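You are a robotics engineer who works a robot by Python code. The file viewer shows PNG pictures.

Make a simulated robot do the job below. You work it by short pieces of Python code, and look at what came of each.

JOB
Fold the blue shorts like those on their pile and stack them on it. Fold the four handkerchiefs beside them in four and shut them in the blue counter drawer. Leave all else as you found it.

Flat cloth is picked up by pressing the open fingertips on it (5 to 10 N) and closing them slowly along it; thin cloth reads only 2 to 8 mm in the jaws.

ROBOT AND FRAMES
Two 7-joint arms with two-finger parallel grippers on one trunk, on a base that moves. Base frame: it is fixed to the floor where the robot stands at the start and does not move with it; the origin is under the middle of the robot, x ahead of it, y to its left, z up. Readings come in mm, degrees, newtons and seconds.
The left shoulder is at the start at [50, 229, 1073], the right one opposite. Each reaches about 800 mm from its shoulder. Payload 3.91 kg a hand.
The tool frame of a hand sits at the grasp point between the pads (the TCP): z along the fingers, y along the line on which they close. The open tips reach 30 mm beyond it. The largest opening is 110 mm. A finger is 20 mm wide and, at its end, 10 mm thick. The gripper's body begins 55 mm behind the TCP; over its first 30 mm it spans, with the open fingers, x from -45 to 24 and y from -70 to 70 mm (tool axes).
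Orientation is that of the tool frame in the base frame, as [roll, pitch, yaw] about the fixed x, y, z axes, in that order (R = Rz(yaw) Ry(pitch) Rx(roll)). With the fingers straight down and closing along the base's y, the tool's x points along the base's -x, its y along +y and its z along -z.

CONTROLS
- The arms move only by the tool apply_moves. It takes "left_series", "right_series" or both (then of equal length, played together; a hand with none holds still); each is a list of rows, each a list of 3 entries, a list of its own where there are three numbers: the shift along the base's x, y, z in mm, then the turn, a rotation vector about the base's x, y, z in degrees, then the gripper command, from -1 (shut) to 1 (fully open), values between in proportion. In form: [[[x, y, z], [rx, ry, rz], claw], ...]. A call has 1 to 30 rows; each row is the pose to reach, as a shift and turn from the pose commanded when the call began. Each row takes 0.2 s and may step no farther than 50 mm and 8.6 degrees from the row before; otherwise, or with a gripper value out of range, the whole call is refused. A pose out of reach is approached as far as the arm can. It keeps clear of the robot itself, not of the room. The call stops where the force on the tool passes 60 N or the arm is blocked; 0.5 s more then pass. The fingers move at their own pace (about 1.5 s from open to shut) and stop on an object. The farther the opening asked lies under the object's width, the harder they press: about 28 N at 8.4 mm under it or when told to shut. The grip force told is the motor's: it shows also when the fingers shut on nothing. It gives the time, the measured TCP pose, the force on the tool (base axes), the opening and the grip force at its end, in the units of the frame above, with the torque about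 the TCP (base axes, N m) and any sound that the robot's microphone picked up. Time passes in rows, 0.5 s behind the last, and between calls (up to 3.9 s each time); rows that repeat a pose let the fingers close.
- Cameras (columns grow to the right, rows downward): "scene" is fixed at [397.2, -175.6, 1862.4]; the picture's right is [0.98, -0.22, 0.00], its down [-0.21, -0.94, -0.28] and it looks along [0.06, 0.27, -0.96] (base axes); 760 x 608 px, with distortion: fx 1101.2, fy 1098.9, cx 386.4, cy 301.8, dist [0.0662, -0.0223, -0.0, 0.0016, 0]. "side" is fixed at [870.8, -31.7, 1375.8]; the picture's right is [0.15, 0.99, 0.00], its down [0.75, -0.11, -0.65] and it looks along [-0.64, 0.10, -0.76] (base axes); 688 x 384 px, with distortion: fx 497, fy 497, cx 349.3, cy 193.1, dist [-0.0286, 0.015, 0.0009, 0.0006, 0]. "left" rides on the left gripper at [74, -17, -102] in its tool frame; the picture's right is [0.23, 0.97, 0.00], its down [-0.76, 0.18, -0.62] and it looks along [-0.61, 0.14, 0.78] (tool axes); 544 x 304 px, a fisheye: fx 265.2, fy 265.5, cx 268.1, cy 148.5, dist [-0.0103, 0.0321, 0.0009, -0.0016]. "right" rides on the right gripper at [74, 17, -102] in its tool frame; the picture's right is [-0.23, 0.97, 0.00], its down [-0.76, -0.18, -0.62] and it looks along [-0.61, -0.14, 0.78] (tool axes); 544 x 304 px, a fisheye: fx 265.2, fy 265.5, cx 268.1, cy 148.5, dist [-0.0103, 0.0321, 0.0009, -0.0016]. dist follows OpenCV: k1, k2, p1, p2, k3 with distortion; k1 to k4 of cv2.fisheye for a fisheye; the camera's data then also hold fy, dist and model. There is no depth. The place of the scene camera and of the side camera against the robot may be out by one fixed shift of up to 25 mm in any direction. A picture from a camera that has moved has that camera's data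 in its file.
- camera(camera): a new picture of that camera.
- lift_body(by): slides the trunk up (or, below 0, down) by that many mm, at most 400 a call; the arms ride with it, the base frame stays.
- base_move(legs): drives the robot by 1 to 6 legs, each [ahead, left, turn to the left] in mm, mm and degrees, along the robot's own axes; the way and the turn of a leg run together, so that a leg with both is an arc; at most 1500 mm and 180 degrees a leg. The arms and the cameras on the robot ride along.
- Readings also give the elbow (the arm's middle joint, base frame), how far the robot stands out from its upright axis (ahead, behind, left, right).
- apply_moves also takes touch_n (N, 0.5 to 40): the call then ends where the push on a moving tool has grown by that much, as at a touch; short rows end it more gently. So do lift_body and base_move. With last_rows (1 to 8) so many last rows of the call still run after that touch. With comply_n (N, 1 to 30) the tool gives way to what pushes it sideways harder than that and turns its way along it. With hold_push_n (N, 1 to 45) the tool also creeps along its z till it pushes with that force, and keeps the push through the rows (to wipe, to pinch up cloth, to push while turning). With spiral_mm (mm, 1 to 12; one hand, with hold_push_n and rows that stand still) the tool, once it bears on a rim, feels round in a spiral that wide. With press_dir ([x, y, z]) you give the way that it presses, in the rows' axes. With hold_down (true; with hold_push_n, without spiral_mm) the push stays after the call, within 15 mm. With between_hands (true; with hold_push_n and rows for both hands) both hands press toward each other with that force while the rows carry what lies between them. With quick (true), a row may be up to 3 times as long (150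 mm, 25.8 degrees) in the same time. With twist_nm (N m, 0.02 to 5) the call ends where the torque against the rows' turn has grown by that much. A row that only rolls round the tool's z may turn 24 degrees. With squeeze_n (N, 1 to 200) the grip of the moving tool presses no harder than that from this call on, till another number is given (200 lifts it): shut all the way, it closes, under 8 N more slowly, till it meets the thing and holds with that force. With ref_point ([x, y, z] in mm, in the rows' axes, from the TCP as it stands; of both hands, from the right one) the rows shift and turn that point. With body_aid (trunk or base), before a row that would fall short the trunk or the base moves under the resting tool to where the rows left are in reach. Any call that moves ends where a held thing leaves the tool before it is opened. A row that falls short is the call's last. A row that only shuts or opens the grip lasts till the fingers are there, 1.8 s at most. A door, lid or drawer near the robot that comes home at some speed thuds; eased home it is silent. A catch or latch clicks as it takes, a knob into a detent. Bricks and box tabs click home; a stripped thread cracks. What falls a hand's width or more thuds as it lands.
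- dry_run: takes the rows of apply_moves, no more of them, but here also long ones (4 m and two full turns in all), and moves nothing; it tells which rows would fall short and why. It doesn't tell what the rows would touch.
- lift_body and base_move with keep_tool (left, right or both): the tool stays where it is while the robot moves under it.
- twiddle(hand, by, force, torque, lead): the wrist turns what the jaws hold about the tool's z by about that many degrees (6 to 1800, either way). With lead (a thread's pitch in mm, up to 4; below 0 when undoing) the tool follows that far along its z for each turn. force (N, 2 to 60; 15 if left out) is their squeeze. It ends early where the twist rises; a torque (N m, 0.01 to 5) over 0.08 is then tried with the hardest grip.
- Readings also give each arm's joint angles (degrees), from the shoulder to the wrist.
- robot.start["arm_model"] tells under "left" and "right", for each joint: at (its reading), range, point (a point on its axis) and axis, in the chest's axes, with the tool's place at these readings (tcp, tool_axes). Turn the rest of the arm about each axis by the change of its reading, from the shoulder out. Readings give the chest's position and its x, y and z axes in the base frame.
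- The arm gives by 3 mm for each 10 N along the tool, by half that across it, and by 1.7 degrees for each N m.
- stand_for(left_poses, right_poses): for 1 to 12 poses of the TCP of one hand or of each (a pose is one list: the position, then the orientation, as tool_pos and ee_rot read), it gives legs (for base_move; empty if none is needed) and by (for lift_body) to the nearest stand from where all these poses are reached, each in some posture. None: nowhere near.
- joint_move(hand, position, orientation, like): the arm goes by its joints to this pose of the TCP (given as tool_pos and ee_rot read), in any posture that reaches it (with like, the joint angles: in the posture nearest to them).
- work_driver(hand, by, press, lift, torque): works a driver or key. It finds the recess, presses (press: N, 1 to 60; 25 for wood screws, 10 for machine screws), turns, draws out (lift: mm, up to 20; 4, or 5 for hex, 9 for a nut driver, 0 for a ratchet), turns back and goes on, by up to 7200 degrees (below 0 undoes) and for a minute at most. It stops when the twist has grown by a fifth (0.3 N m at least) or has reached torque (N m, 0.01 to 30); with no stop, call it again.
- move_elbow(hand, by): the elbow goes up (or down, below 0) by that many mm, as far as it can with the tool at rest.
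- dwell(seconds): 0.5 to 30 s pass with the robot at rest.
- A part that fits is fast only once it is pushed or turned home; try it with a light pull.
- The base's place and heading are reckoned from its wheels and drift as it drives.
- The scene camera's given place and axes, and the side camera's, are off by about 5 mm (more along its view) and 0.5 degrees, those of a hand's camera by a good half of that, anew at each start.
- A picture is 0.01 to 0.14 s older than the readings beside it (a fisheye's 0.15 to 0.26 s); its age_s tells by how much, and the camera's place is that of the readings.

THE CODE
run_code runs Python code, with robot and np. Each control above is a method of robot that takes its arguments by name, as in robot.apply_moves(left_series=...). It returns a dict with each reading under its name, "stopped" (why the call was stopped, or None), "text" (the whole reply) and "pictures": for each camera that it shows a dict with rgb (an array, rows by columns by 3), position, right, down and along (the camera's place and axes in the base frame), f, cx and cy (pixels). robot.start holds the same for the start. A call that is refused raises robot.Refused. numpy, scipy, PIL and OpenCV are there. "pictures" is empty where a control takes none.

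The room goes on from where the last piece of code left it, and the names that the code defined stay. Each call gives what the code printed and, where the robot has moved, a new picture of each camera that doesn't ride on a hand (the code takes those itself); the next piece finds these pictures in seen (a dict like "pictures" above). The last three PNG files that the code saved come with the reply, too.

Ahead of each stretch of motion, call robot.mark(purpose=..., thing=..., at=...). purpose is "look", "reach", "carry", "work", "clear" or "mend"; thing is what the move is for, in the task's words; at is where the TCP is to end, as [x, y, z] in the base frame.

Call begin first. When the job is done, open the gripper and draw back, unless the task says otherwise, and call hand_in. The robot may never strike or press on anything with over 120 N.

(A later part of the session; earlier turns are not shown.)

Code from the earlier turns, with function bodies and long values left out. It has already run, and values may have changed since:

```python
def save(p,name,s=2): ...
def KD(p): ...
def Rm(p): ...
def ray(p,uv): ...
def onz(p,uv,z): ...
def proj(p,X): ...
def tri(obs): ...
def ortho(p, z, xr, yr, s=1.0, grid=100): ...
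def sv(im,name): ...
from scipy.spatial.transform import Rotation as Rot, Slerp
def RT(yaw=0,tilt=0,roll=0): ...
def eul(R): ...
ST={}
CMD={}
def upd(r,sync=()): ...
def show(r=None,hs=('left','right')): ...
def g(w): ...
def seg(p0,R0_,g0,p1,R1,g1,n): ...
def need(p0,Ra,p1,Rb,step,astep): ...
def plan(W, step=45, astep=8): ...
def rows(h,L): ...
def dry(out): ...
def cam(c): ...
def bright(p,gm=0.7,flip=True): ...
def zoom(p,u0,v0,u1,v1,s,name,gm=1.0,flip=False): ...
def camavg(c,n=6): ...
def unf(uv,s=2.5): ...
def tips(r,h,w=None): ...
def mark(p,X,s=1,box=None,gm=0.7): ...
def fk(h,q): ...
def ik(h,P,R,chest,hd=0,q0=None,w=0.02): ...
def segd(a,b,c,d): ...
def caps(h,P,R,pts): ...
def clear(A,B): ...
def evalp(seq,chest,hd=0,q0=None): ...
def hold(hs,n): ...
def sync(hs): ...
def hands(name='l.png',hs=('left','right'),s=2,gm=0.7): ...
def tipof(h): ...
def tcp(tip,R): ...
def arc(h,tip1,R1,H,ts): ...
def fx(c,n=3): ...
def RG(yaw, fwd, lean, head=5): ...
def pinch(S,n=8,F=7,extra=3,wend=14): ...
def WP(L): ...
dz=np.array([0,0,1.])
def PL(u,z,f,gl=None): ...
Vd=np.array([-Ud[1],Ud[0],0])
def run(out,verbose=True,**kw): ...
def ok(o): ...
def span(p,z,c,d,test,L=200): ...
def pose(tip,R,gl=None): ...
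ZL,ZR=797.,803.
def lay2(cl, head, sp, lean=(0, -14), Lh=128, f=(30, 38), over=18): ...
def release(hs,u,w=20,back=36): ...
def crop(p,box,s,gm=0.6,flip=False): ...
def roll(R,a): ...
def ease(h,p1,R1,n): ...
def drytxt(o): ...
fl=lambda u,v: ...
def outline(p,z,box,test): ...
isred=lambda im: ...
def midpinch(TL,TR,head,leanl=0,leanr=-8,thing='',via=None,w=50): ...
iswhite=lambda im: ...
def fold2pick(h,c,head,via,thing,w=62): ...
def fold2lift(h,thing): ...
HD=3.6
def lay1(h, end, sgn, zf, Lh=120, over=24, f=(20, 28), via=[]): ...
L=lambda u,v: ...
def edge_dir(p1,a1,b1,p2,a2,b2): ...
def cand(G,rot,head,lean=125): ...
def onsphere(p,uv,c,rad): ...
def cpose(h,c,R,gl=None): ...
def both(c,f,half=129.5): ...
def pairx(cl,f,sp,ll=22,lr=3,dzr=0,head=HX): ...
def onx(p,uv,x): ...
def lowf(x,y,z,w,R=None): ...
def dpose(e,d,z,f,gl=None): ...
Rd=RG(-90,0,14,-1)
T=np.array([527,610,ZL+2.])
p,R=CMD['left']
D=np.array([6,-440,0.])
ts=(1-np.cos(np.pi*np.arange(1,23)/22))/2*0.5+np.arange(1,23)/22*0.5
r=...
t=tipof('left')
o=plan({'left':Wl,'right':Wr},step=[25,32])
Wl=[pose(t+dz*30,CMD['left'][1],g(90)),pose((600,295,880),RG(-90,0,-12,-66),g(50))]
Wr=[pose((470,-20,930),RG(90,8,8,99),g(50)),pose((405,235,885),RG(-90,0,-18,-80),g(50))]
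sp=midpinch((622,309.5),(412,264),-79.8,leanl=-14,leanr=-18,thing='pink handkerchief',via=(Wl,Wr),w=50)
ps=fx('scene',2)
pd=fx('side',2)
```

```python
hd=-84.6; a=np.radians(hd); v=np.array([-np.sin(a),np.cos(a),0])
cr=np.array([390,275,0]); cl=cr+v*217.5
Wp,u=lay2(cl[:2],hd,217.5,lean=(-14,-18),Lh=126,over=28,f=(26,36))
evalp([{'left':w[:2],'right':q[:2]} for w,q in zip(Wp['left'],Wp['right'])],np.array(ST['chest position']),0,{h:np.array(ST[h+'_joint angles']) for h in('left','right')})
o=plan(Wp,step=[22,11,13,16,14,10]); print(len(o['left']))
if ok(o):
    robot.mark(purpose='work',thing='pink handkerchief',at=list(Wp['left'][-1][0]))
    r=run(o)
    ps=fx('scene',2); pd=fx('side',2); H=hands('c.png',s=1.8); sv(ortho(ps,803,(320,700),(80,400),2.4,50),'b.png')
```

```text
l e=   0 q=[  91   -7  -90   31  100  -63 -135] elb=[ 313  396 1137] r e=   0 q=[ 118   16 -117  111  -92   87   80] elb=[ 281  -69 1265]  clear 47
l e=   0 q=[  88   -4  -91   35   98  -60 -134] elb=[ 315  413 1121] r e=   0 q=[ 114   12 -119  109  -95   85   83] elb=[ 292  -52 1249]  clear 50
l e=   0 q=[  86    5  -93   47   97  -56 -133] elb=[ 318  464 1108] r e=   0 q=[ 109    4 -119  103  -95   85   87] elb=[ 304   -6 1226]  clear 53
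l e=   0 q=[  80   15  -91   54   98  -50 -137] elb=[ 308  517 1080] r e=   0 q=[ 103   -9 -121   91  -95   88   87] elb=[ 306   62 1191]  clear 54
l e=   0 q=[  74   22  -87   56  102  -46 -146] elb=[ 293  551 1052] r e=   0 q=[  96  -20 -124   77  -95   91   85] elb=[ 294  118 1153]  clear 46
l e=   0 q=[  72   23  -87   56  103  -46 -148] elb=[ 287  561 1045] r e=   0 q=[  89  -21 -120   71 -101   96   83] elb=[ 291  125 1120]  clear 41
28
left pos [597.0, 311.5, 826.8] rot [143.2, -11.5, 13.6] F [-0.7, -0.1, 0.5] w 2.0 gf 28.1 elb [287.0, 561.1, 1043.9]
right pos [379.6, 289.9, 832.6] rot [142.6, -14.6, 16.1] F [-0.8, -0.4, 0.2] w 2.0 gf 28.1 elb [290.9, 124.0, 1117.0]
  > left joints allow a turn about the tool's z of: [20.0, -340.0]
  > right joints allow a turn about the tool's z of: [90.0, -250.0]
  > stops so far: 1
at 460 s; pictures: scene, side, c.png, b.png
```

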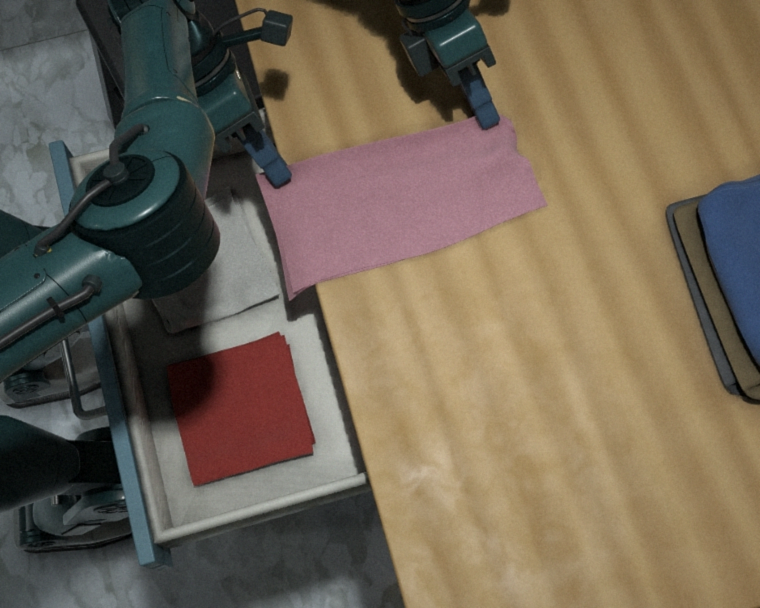

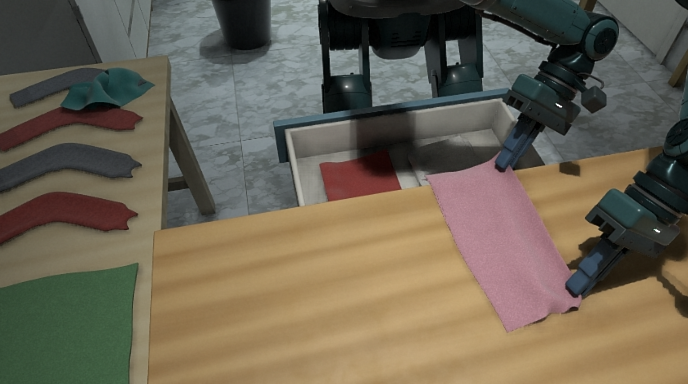

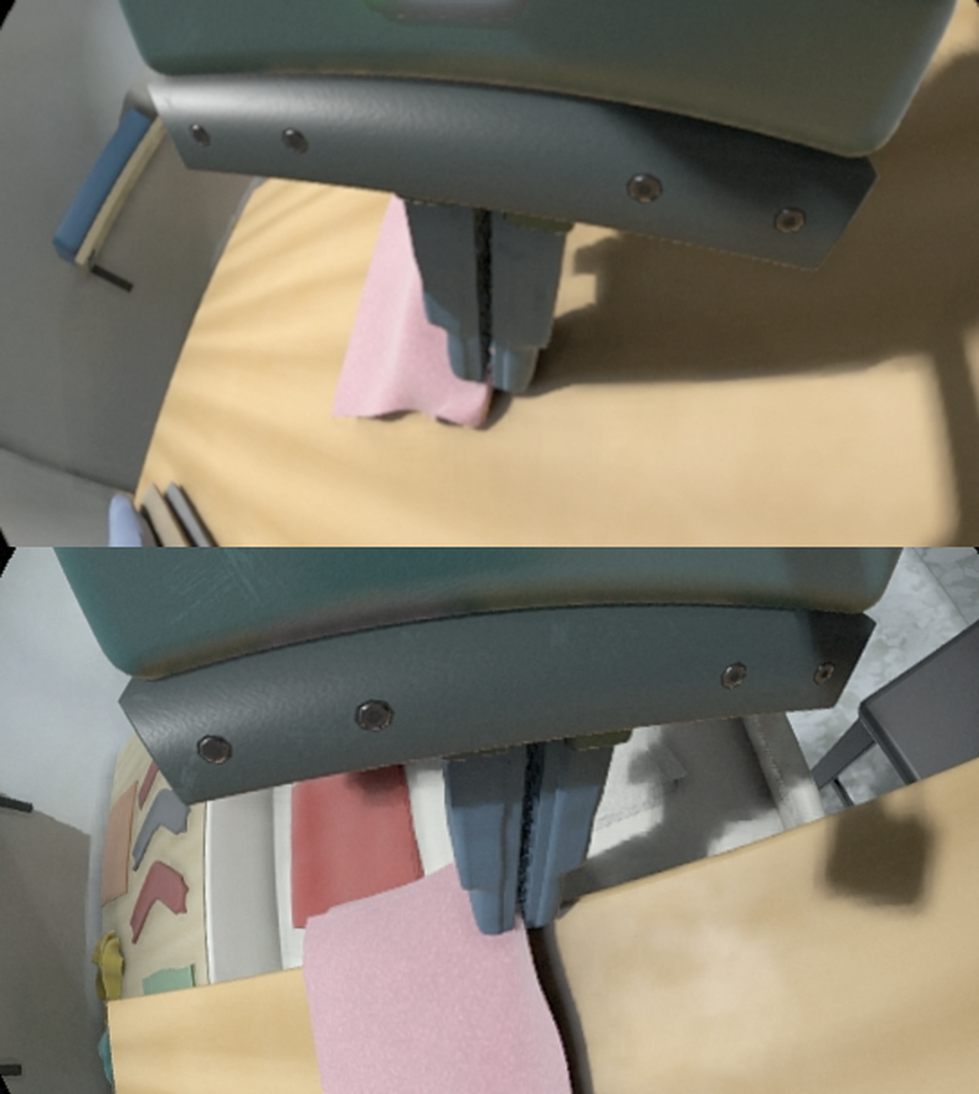

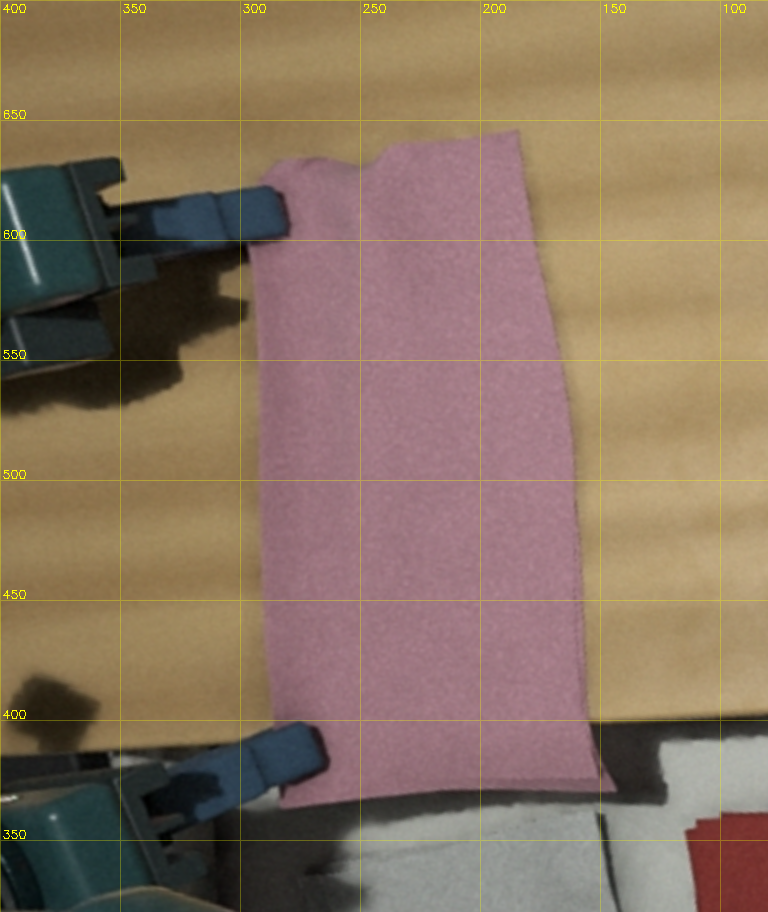

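```python
robot.mark(purpose='clear',thing='pink handkerchief',at=list(CMD['right'][0]-u*36+dz*15))
r=run(release(('left','right'),u,w=18,back=36),verbose=False)
Re=RG(-90,68,0,4.5)
def lowf(x,y,z,w,R=None): 
    R=R or Re; n=R.apply([0,1,0]); n=n if n[2]>0 else -n
    return pose(np.array([x,y,z])+n*w/2,R,g(w))
Wr=[pose((350,300,860),RG(-90,40,-10,-50),g(40)),pose((328,235,835),RG(-90,62,0,-5),g(50)),lowf(345,217,769,50)]
Wl=[pose((570,400,880),RG(-90,28,-10,-75),g(30)),pose((520,500,950),RG(-90,15,0,-60),g(30)),pose((500,540,980),RG(-90,10,0,-55),g(30))]
o=plan({'left':Wl,'right':Wr},step=[30,30,18])
evalp([{'left':w[:2],'right':q[:2]} for w,q in zip(Wl,Wr)],np.array(ST['chest position']),0,{h:np.array(ST[h+'_joint angles']) for h in('left','right')})
print(drytxt(plan({'right':Wr+[lowf(387,219,769,50),lowf(387,219,797,40)]})))
if ok(o):
    robot.mark(purpose='reach',thing='pink handkerchief',at=list(lowf(387,219,799,3)[0]))
    r=run(o)
    ps=fx('scene',2); pd=fx('side',2); H=hands('c.png',s=2); sv(ortho(ps,803,(320,700),(80,400),2.4,50),'b.png')
```

```text
l e=   0 q=[  82   41  -89   77   96  -57 -131] elb=[ 252  645 1100] r e=   0 q=[  93  -18 -111   91 -111  101   67] elb=[ 297  111 1139]  clear 106
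l e=   0 q=[  94   50  -90   80  100  -80 -121] elb=[ 222  681 1146] r e=   0 q=[  98  -21 -136  119 -137  101   70] elb=[ 292  122 1159]  clear 198
l e=   0 q=[  98   54  -91   81   99  -88 -117] elb=[ 206  693 1161] r e=   4 q=[  86  -12 -145  116 -162  104   62] elb=[ 307   73 1097]  clear 274
every row is in reach
left pos [495.1, 544.1, 1006.5] rot [170.0, 0.2, 35.2] F [-0.1, -0.2, -0.5] w 30.0 gf 0.0 elb [204.0, 694.9, 1166.0]
right pos [327.0, 215.4, 801.5] rot [112.0, -0.3, 94.5] F [-0.9, -0.8, -1.4] w 50.1 gf 0.1 elb [306.9, 74.9, 1097.1]
  > left joints allow a turn about the tool's z of: [50.0, -290.0]
  > right joints allow a turn about the tool's z of: [110.0, -230.0]
  > stops so far: 1
at 466 s; pictures: scene, side, c.png, b.png
```

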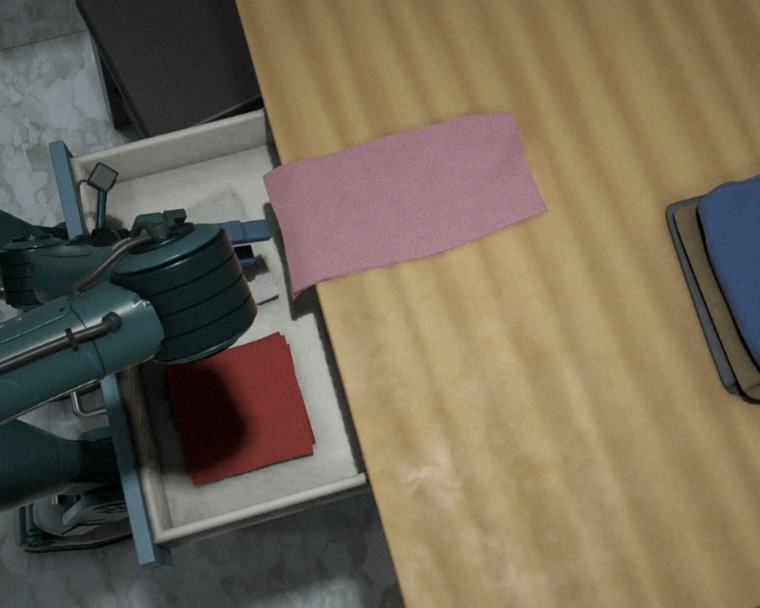

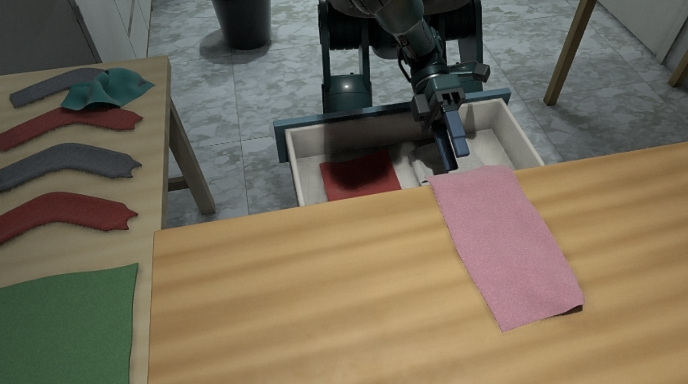

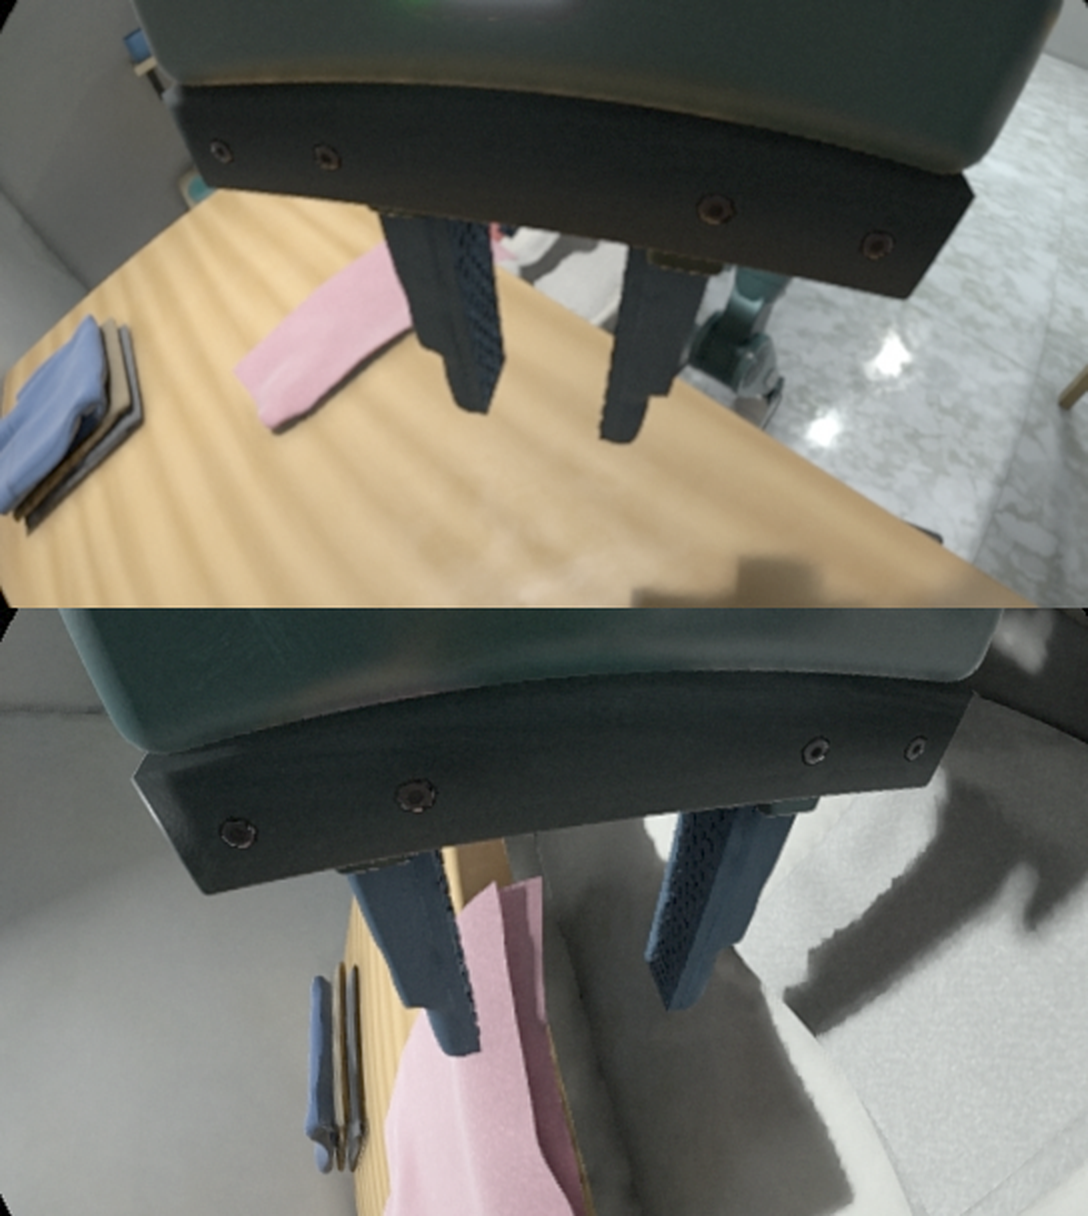

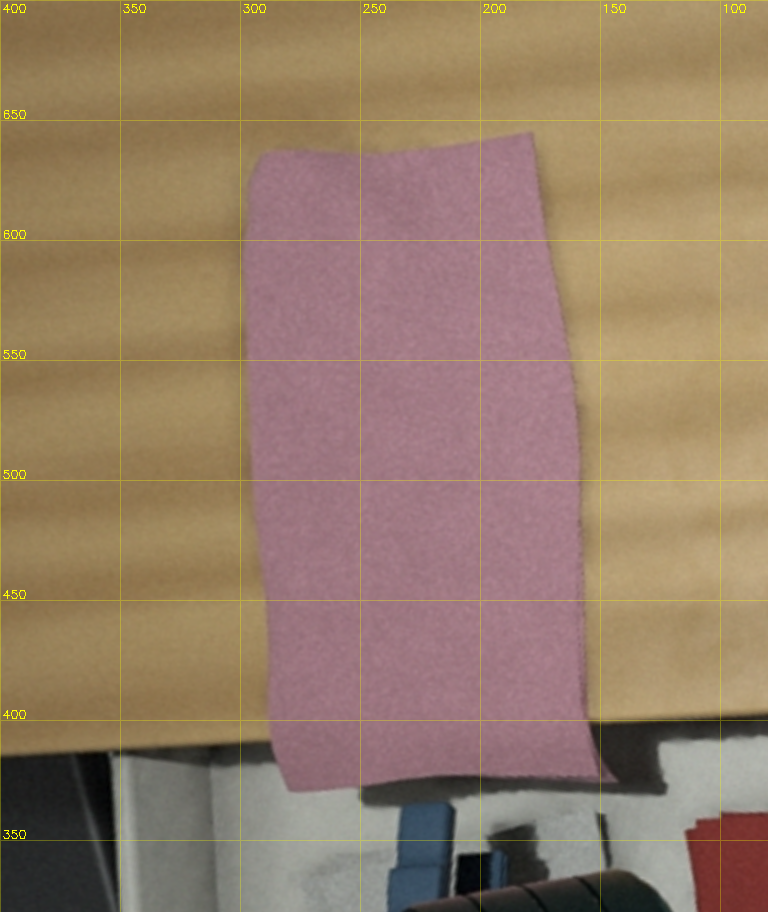

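```python
pr=H['right']
for x in(372,378): print(x,[onx(pr,fl(*uv),x) for uv in[(280,241),(261,226),(270,135),(248,137)]])
o=plan({'right':[lowf(389,220,768,52),lowf(388,220,785,48),lowf(388,220,799,42)]},step=[12,9,7])
if ok(o):
    r=run(o); pr=camavg('right',3); sv(crop(pr,(170,110,400,304),4,0.55,True),'c.png'); pd=fx('side',3); sv(crop(pd,(410,100,550,220),6,0.6),'a.png')
    p,R=CMD['right']; sgn=1 if R.apply([0,1,0])[2]<0 else -1
    for zt in(30,20,10,0): q=p+R.apply([0,sgn*21,zt]); print(zt,q.round(0),proj(pd,q[None]).round(1))
```

```text
372 [array([372., 240., 785.]), array([372., 230., 795.]), array([372., 156., 773.]), array([372., 160., 792.])]
378 [array([378., 238., 782.]), array([378., 227., 792.]), array([378., 151., 770.]), array([378., 155., 789.])]
right pos [367.9, 218.5, 827.5] rot [112.2, 0.1, 94.5] F [-1.0, -1.2, -1.3] w 42.3 gf 0.0 elb [312.0, 58.9, 1133.0]
  > right joints allow a turn about the tool's z of: [110.0, -230.0]
  > stops so far: 1
30 [388. 220. 799.] [[468.5 174.2]]
20 [379. 219. 803.] [[466.6 168.3]]
10 [370. 219. 806.] [[464.8 162.4]]
0 [360. 218. 810.] [[463.  156.5]]
at 468 s; pictures: scene, side, c.png, a.png
```

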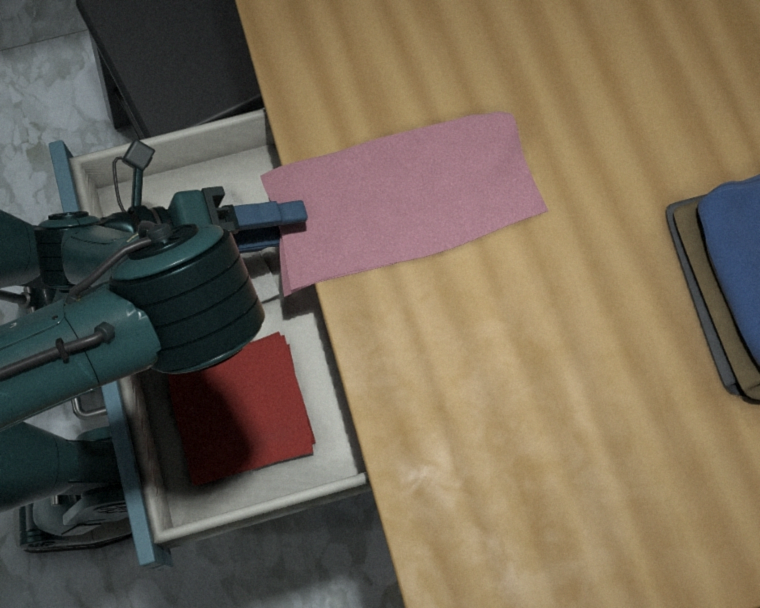

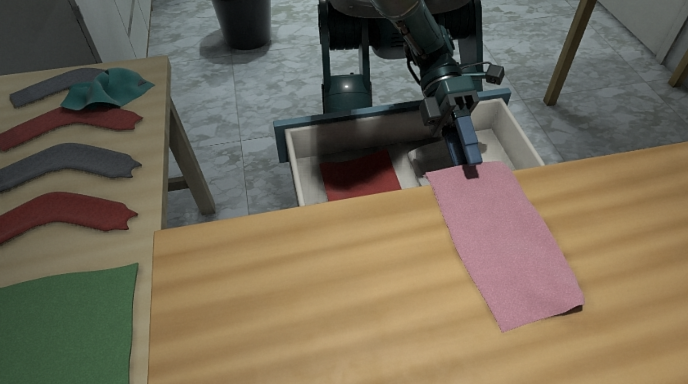

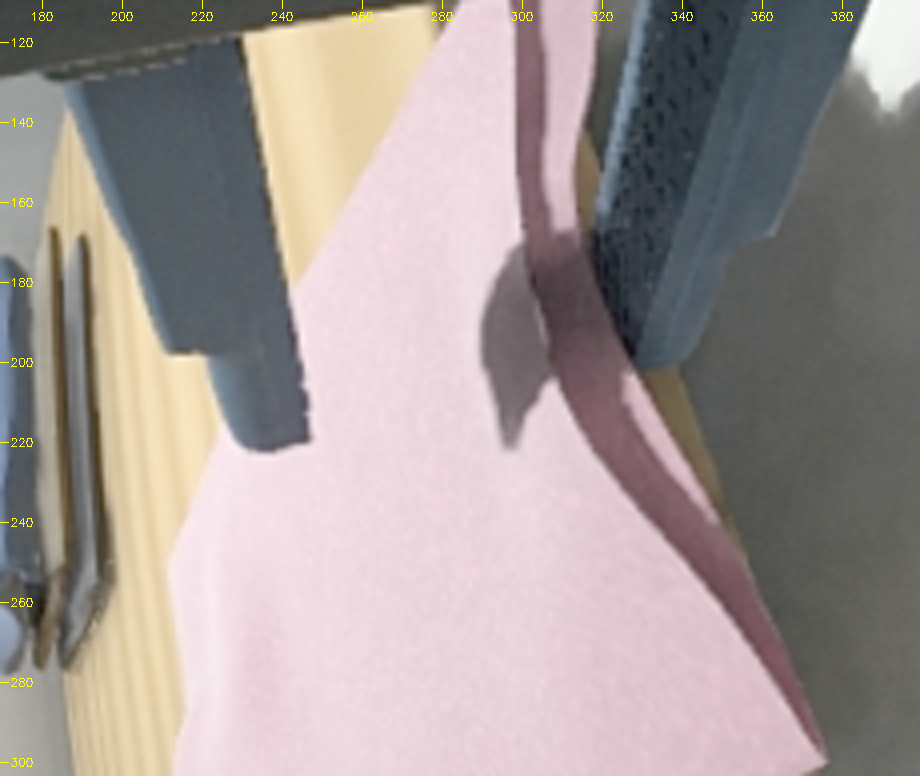

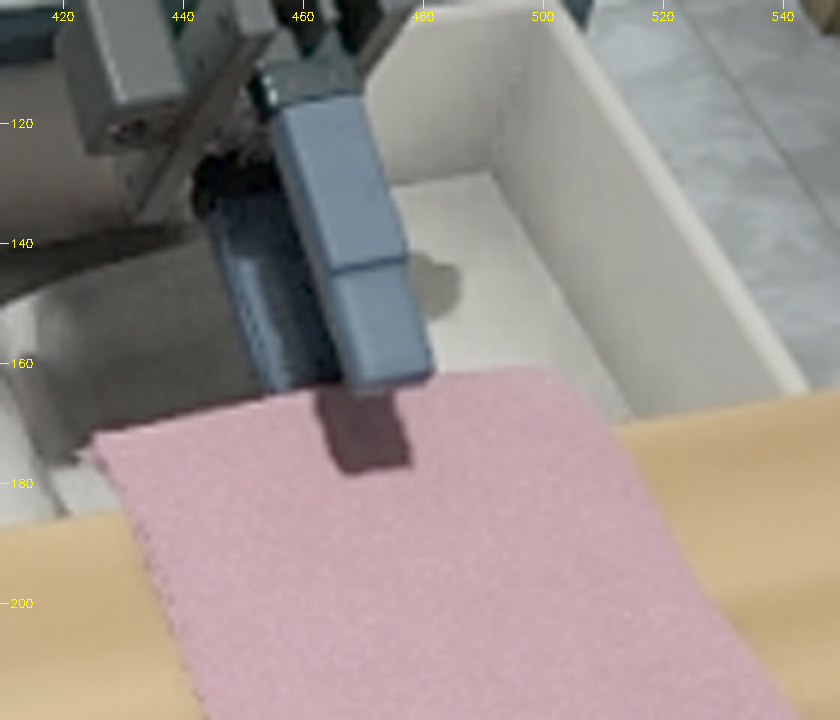

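```python
robot.mark(purpose='work',thing='pink handkerchief',at=list(lowf(393,220,803,3)[0]))
L_=[lowf(x,220,z,w) for x,z,w in((390.5,801,36),(393,803,28),(393,803,20),(393,803,12))]; pl_=lowf(393,220,803.5,3); L_+=[(pl_[0],pl_[1],-1.0)]*3
r=run({'right':L_}); pr=camavg('right',3); sv(crop(pr,(200,110,400,304),4,0.55,True),'c.png'); ps=fx('scene',2); sv(crop(ps,(220,150,360,310),5,0.6),'a.png')
```

```text
right pos [367.4, 217.5, 817.2] rot [111.3, 0.0, 94.3] F [0.7, -1.1, 6.0] w 2.5 gf 27.9 elb [312.1, 61.9, 1122.2]
  > right joints allow a turn about the tool's z of: [110.0, -230.0]
  > stops so far: 1
at 470 s; pictures: scene, side, c.png, a.png
```

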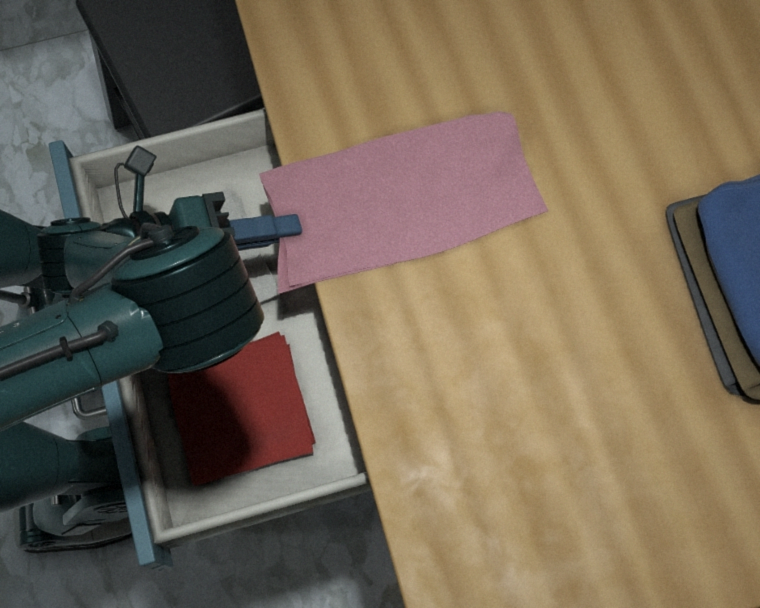

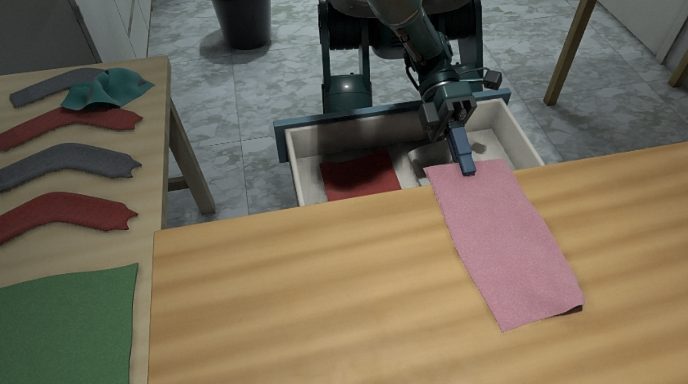

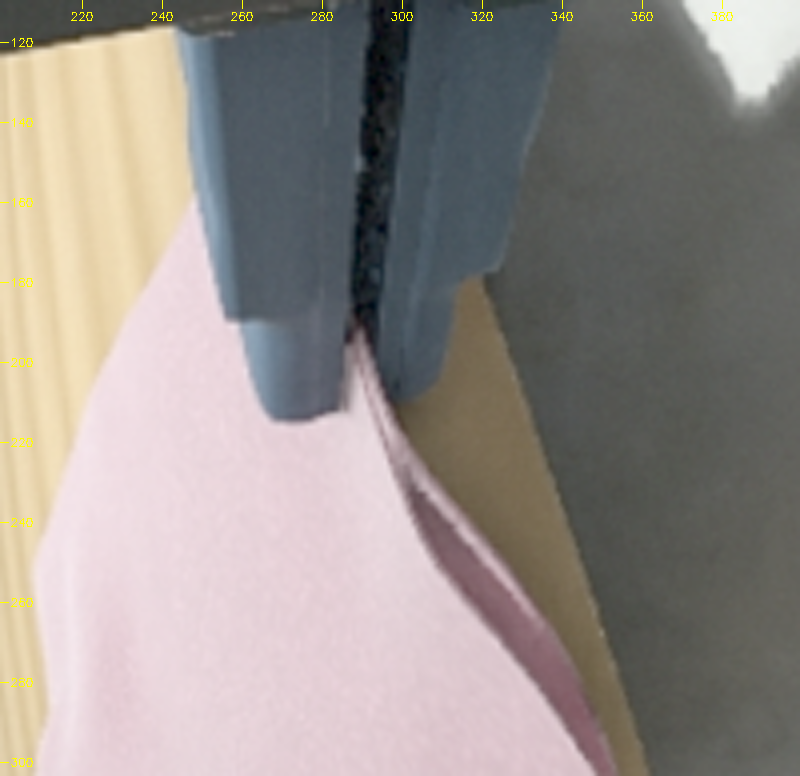

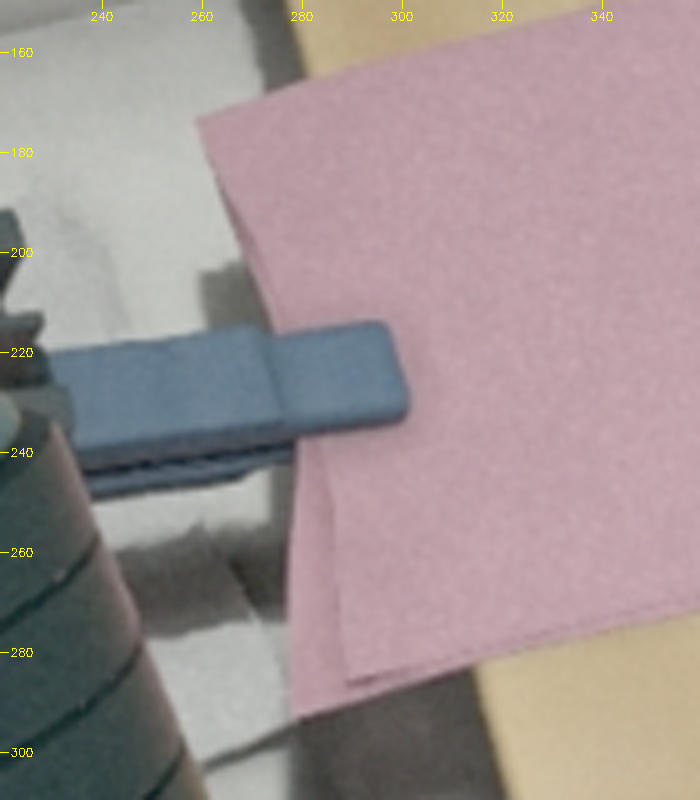

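```python
ZW=698.; e3=np.array([283,180,ZW])
def rpose(e,d,z,f,gl=None): return pose(e+Vd*d+dz*z,RT(HD,0,f),gl)
robot.mark(purpose='carry',thing='pink handkerchief',at=list(rpose(e3,18,16,37)[0]))
Wr=[pose((393,220,813),Re),pose((408,221,870),RG(-90,55,0,5)),pose((448,224,980),RG(-90,25,0,7)),pose((455,222,1072),RG(-90,8,0,15)),pose((365,200,1076),RG(-90,-10,0,60)),rpose(e3,-10,300,-24)]
o=plan({'right':Wr},step=[6,16,24,24,26,24],astep=7); print(len(o['right']))
rest=[rpose(e3,-4,262,-25),rpose(e3,22,250,-19),rpose(e3,64,235,-9),rpose(e3,106,203,1),rpose(e3,133,155,10),rpose(e3,133,122,18)]
print(drytxt(plan({'right':Wr+rest})))
if ok(o):
    r=run(o); robot.dwell(seconds=1.0)
    pd=fx('side',2); ps=fx('scene',2); pr=camavg('right',2)
    sv(crop(pd,(340,0,560,220),4,0.6),'a.png'); save(bright(pr,0.6),'c.png',2)
```

```text
30
every row is in reach
right pos [282.9, 181.8, 1023.0] rot [-156.0, -0.2, -176.3] F [-0.7, 0.0, 0.6] w 2.2 gf 28.1 elb [283.9, -31.9, 1272.1]
  > right joints allow a turn about the tool's z of: [240.0, -90.0]
  > stops so far: 1
at 477 s; pictures: scene, side, a.png, c.png
```

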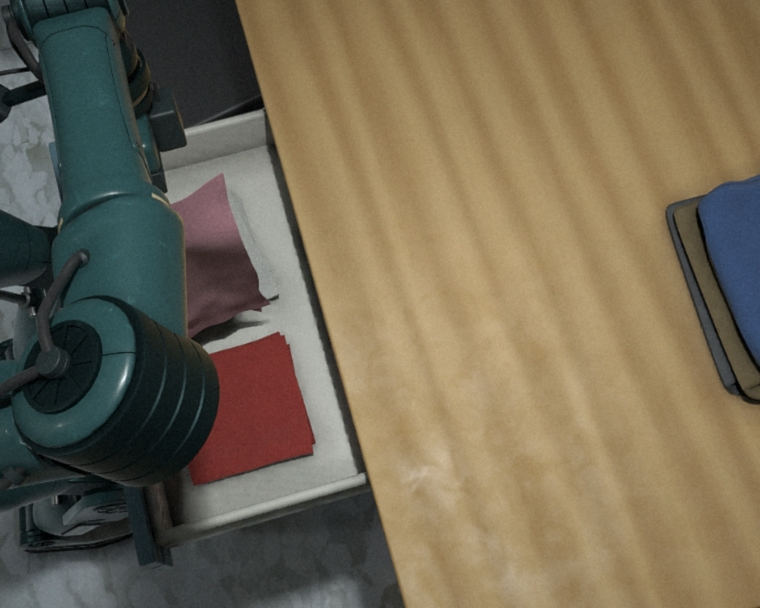

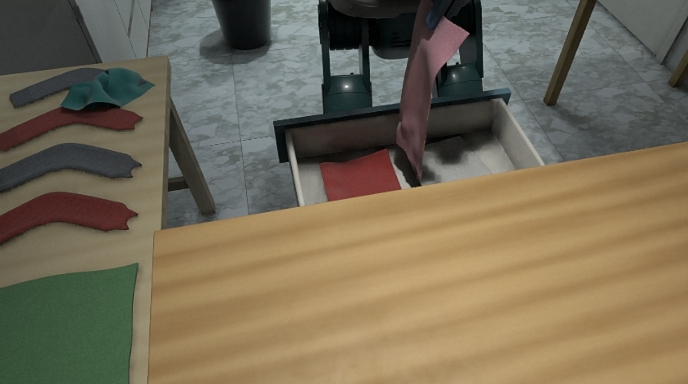

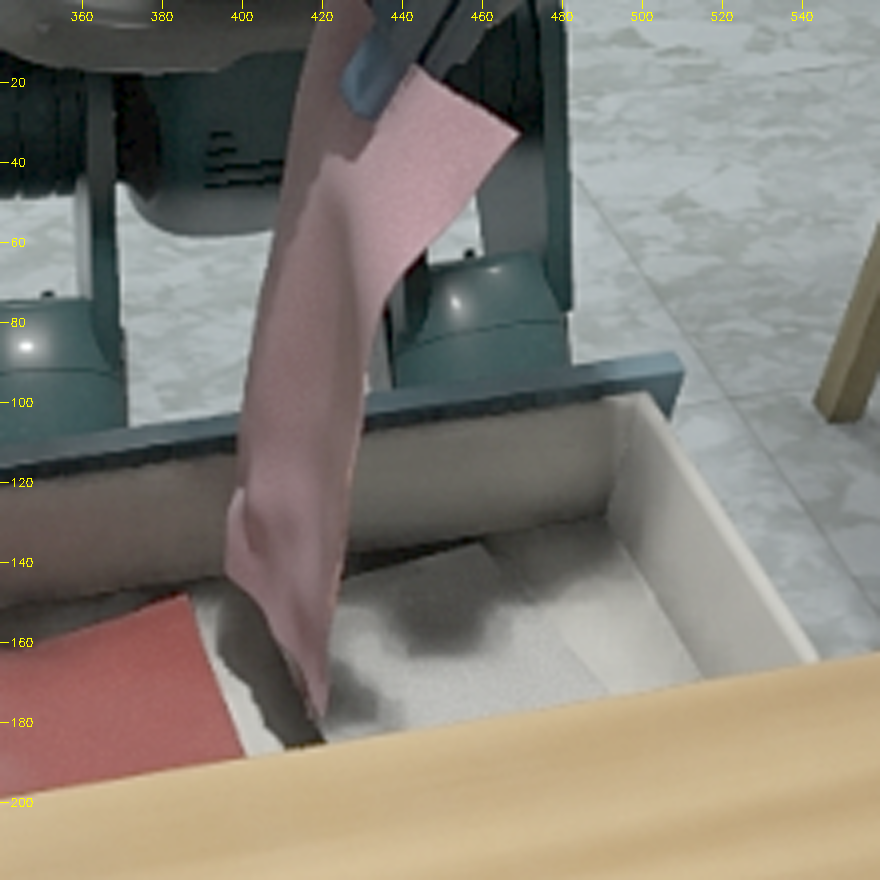

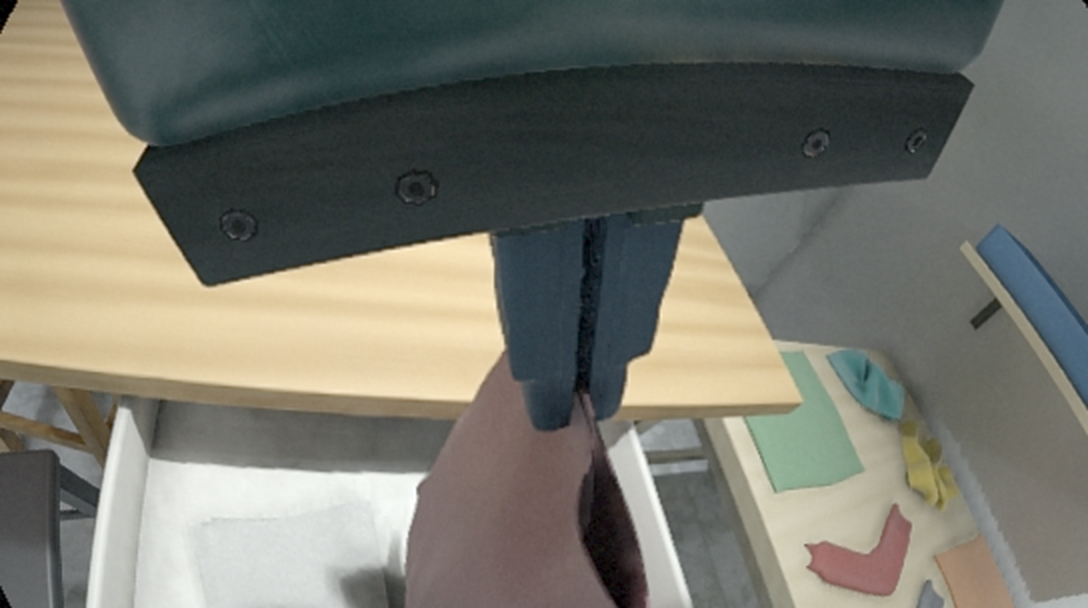

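```python
e3=np.array([283,184,ZW])
rest=[rpose(e3,-2,264,-25),rpose(e3,22,251,-19),rpose(e3,62,235,-9),rpose(e3,103,203,1),rpose(e3,130,155,10),rpose(e3,130,122,18)]
o=plan({'right':rest},step=[14,12,14,16,16,16],astep=6)
if ok(o):
    r=run(o)
    pd=fx('side',2); ps=fx('scene',2); pr=camavg('right',3)
    sv(crop(pd,(380,40,600,220),4,0.6),'a.png'); sv(crop(pr,(200,100,544,304),3,0.6,True),'c.png'); sv(ortho(pr,700,(180,400),(130,370),3.5,50),'b.png')
```

```text
right pos [276.0, 303.7, 846.6] rot [162.2, -0.2, -176.5] F [0.3, -0.2, -0.1] w 2.2 gf 28.0 elb [317.0, -33.9, 1132.0]
  > right joints allow a turn about the tool's z of: [260.0, -90.0]
  > stops so far: 1
at 482 s; pictures: scene, side, a.png, c.png, b.png
```

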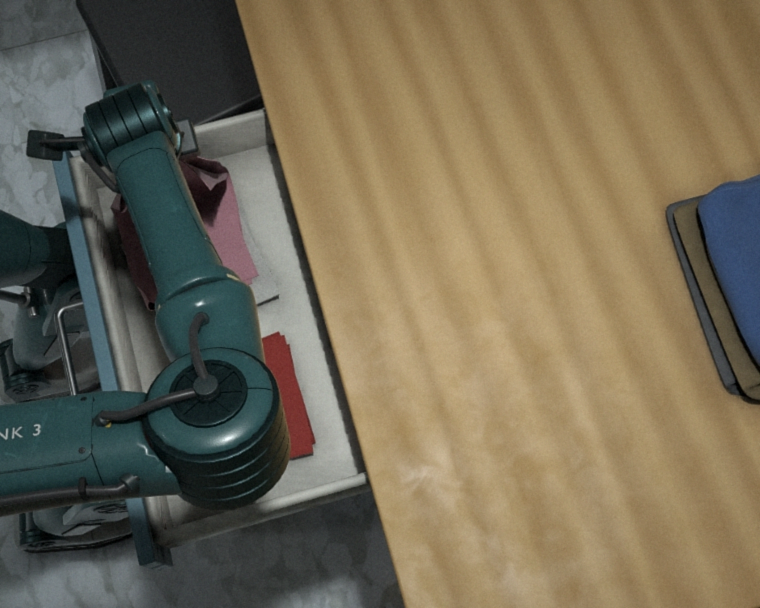

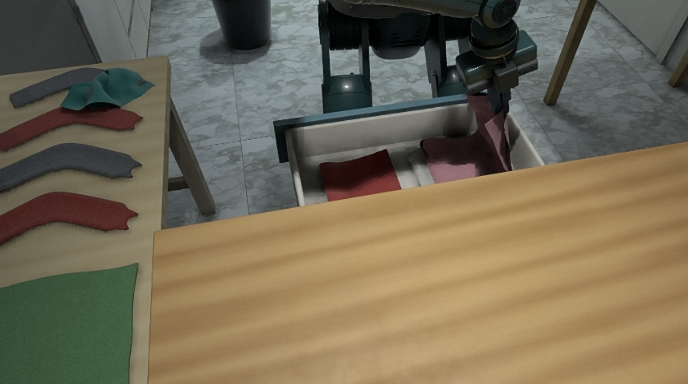

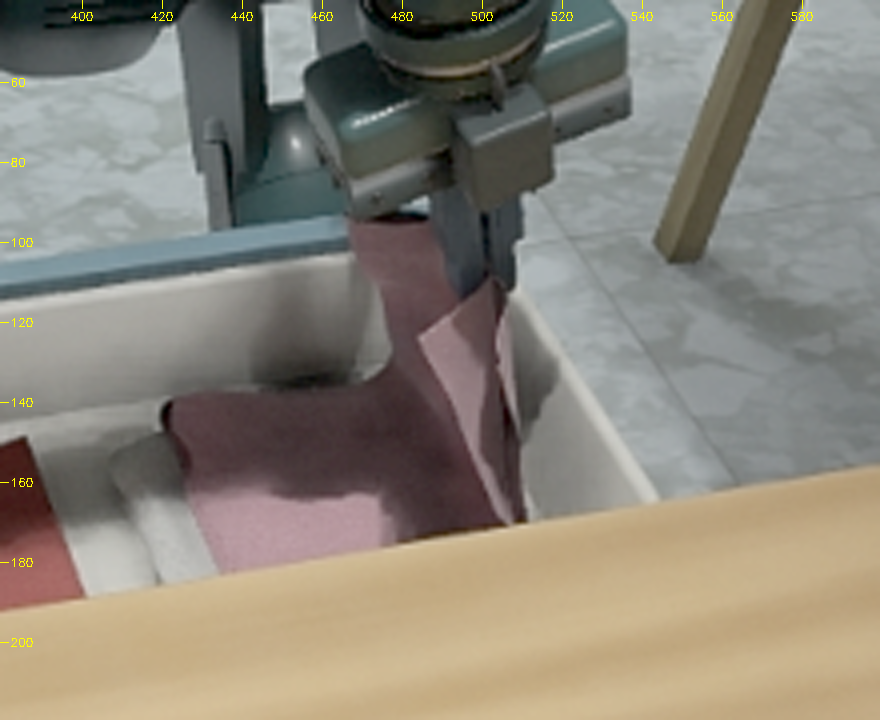

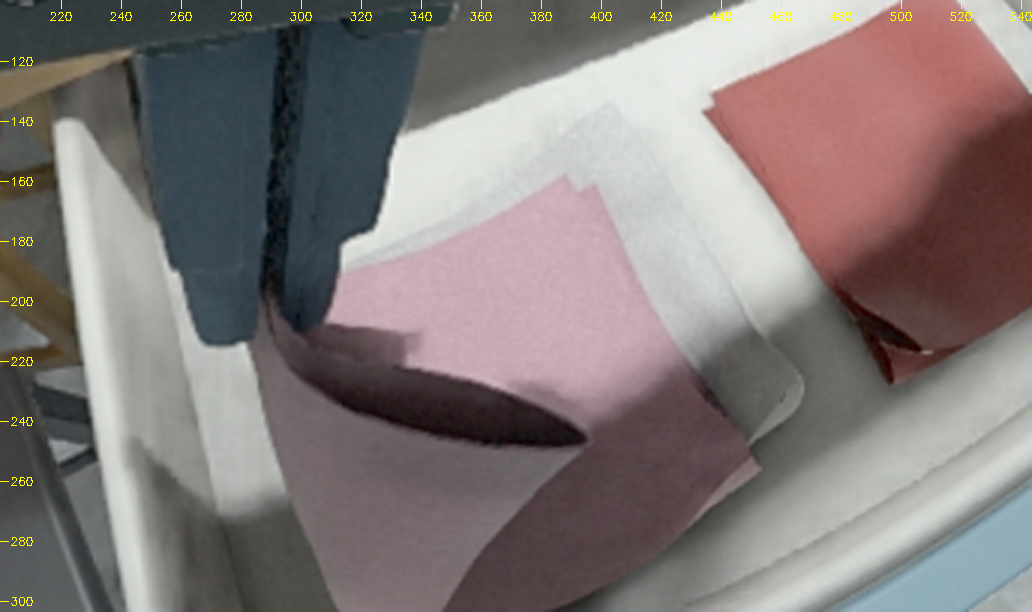

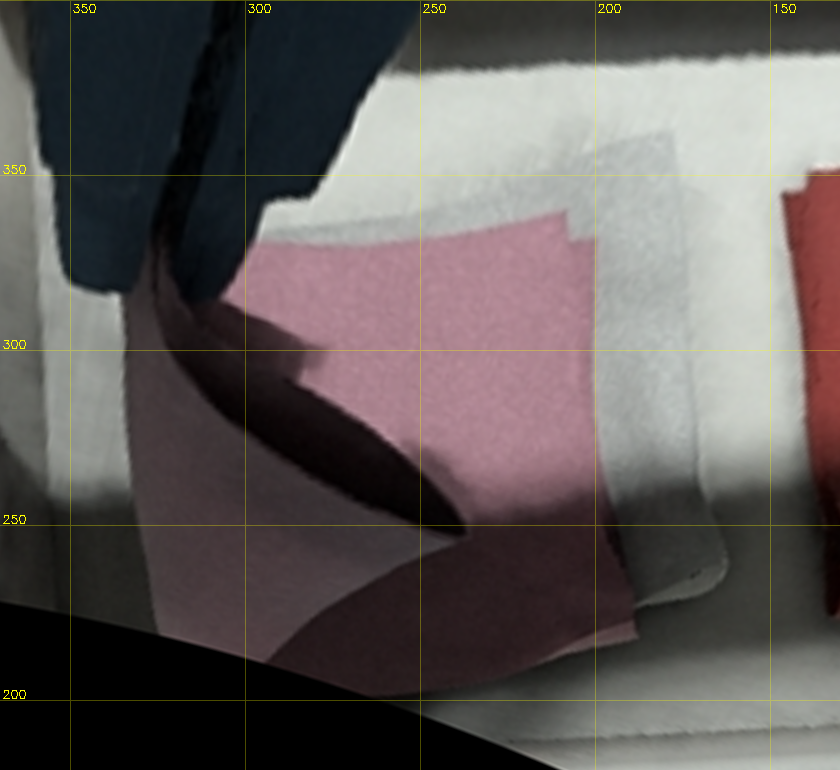

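```python
e4=np.array([276,220,ZW+3])
Wr=[rpose(e4,72,98,26),rpose(e4,42,67,31),rpose(e4,13,36,35),rpose(e4,0,16,37)]
o=plan({'right':Wr},step=[14,15,13,10])
if ok(o):
    robot.mark(purpose='work',thing='pink handkerchief',at=list(Wr[-1][0]))
    r=run(o)
    pd=fx('side',2); ps=fx('scene',2); pr=camavg('right',3)
    sv(crop(pd,(380,80,560,220),5,0.6),'a.png'); sv(crop(pr,(100,100,480,304),2.8,0.6,True),'c.png'); sv(ortho(ps,706,(170,400),(130,370),3.5,50),'b.png')
```

```text
right pos [277.5, 200.6, 739.3] rot [143.0, 0.1, -176.3] F [0.9, -0.3, -0.5] w 2.2 gf 28.0 elb [267.0, -160.1, 1061.9]
  > right joints allow a turn about the tool's z of: [330.0, -130.0]
  > stops so far: 1
at 485 s; pictures: scene, side, a.png, c.png, b.png
```

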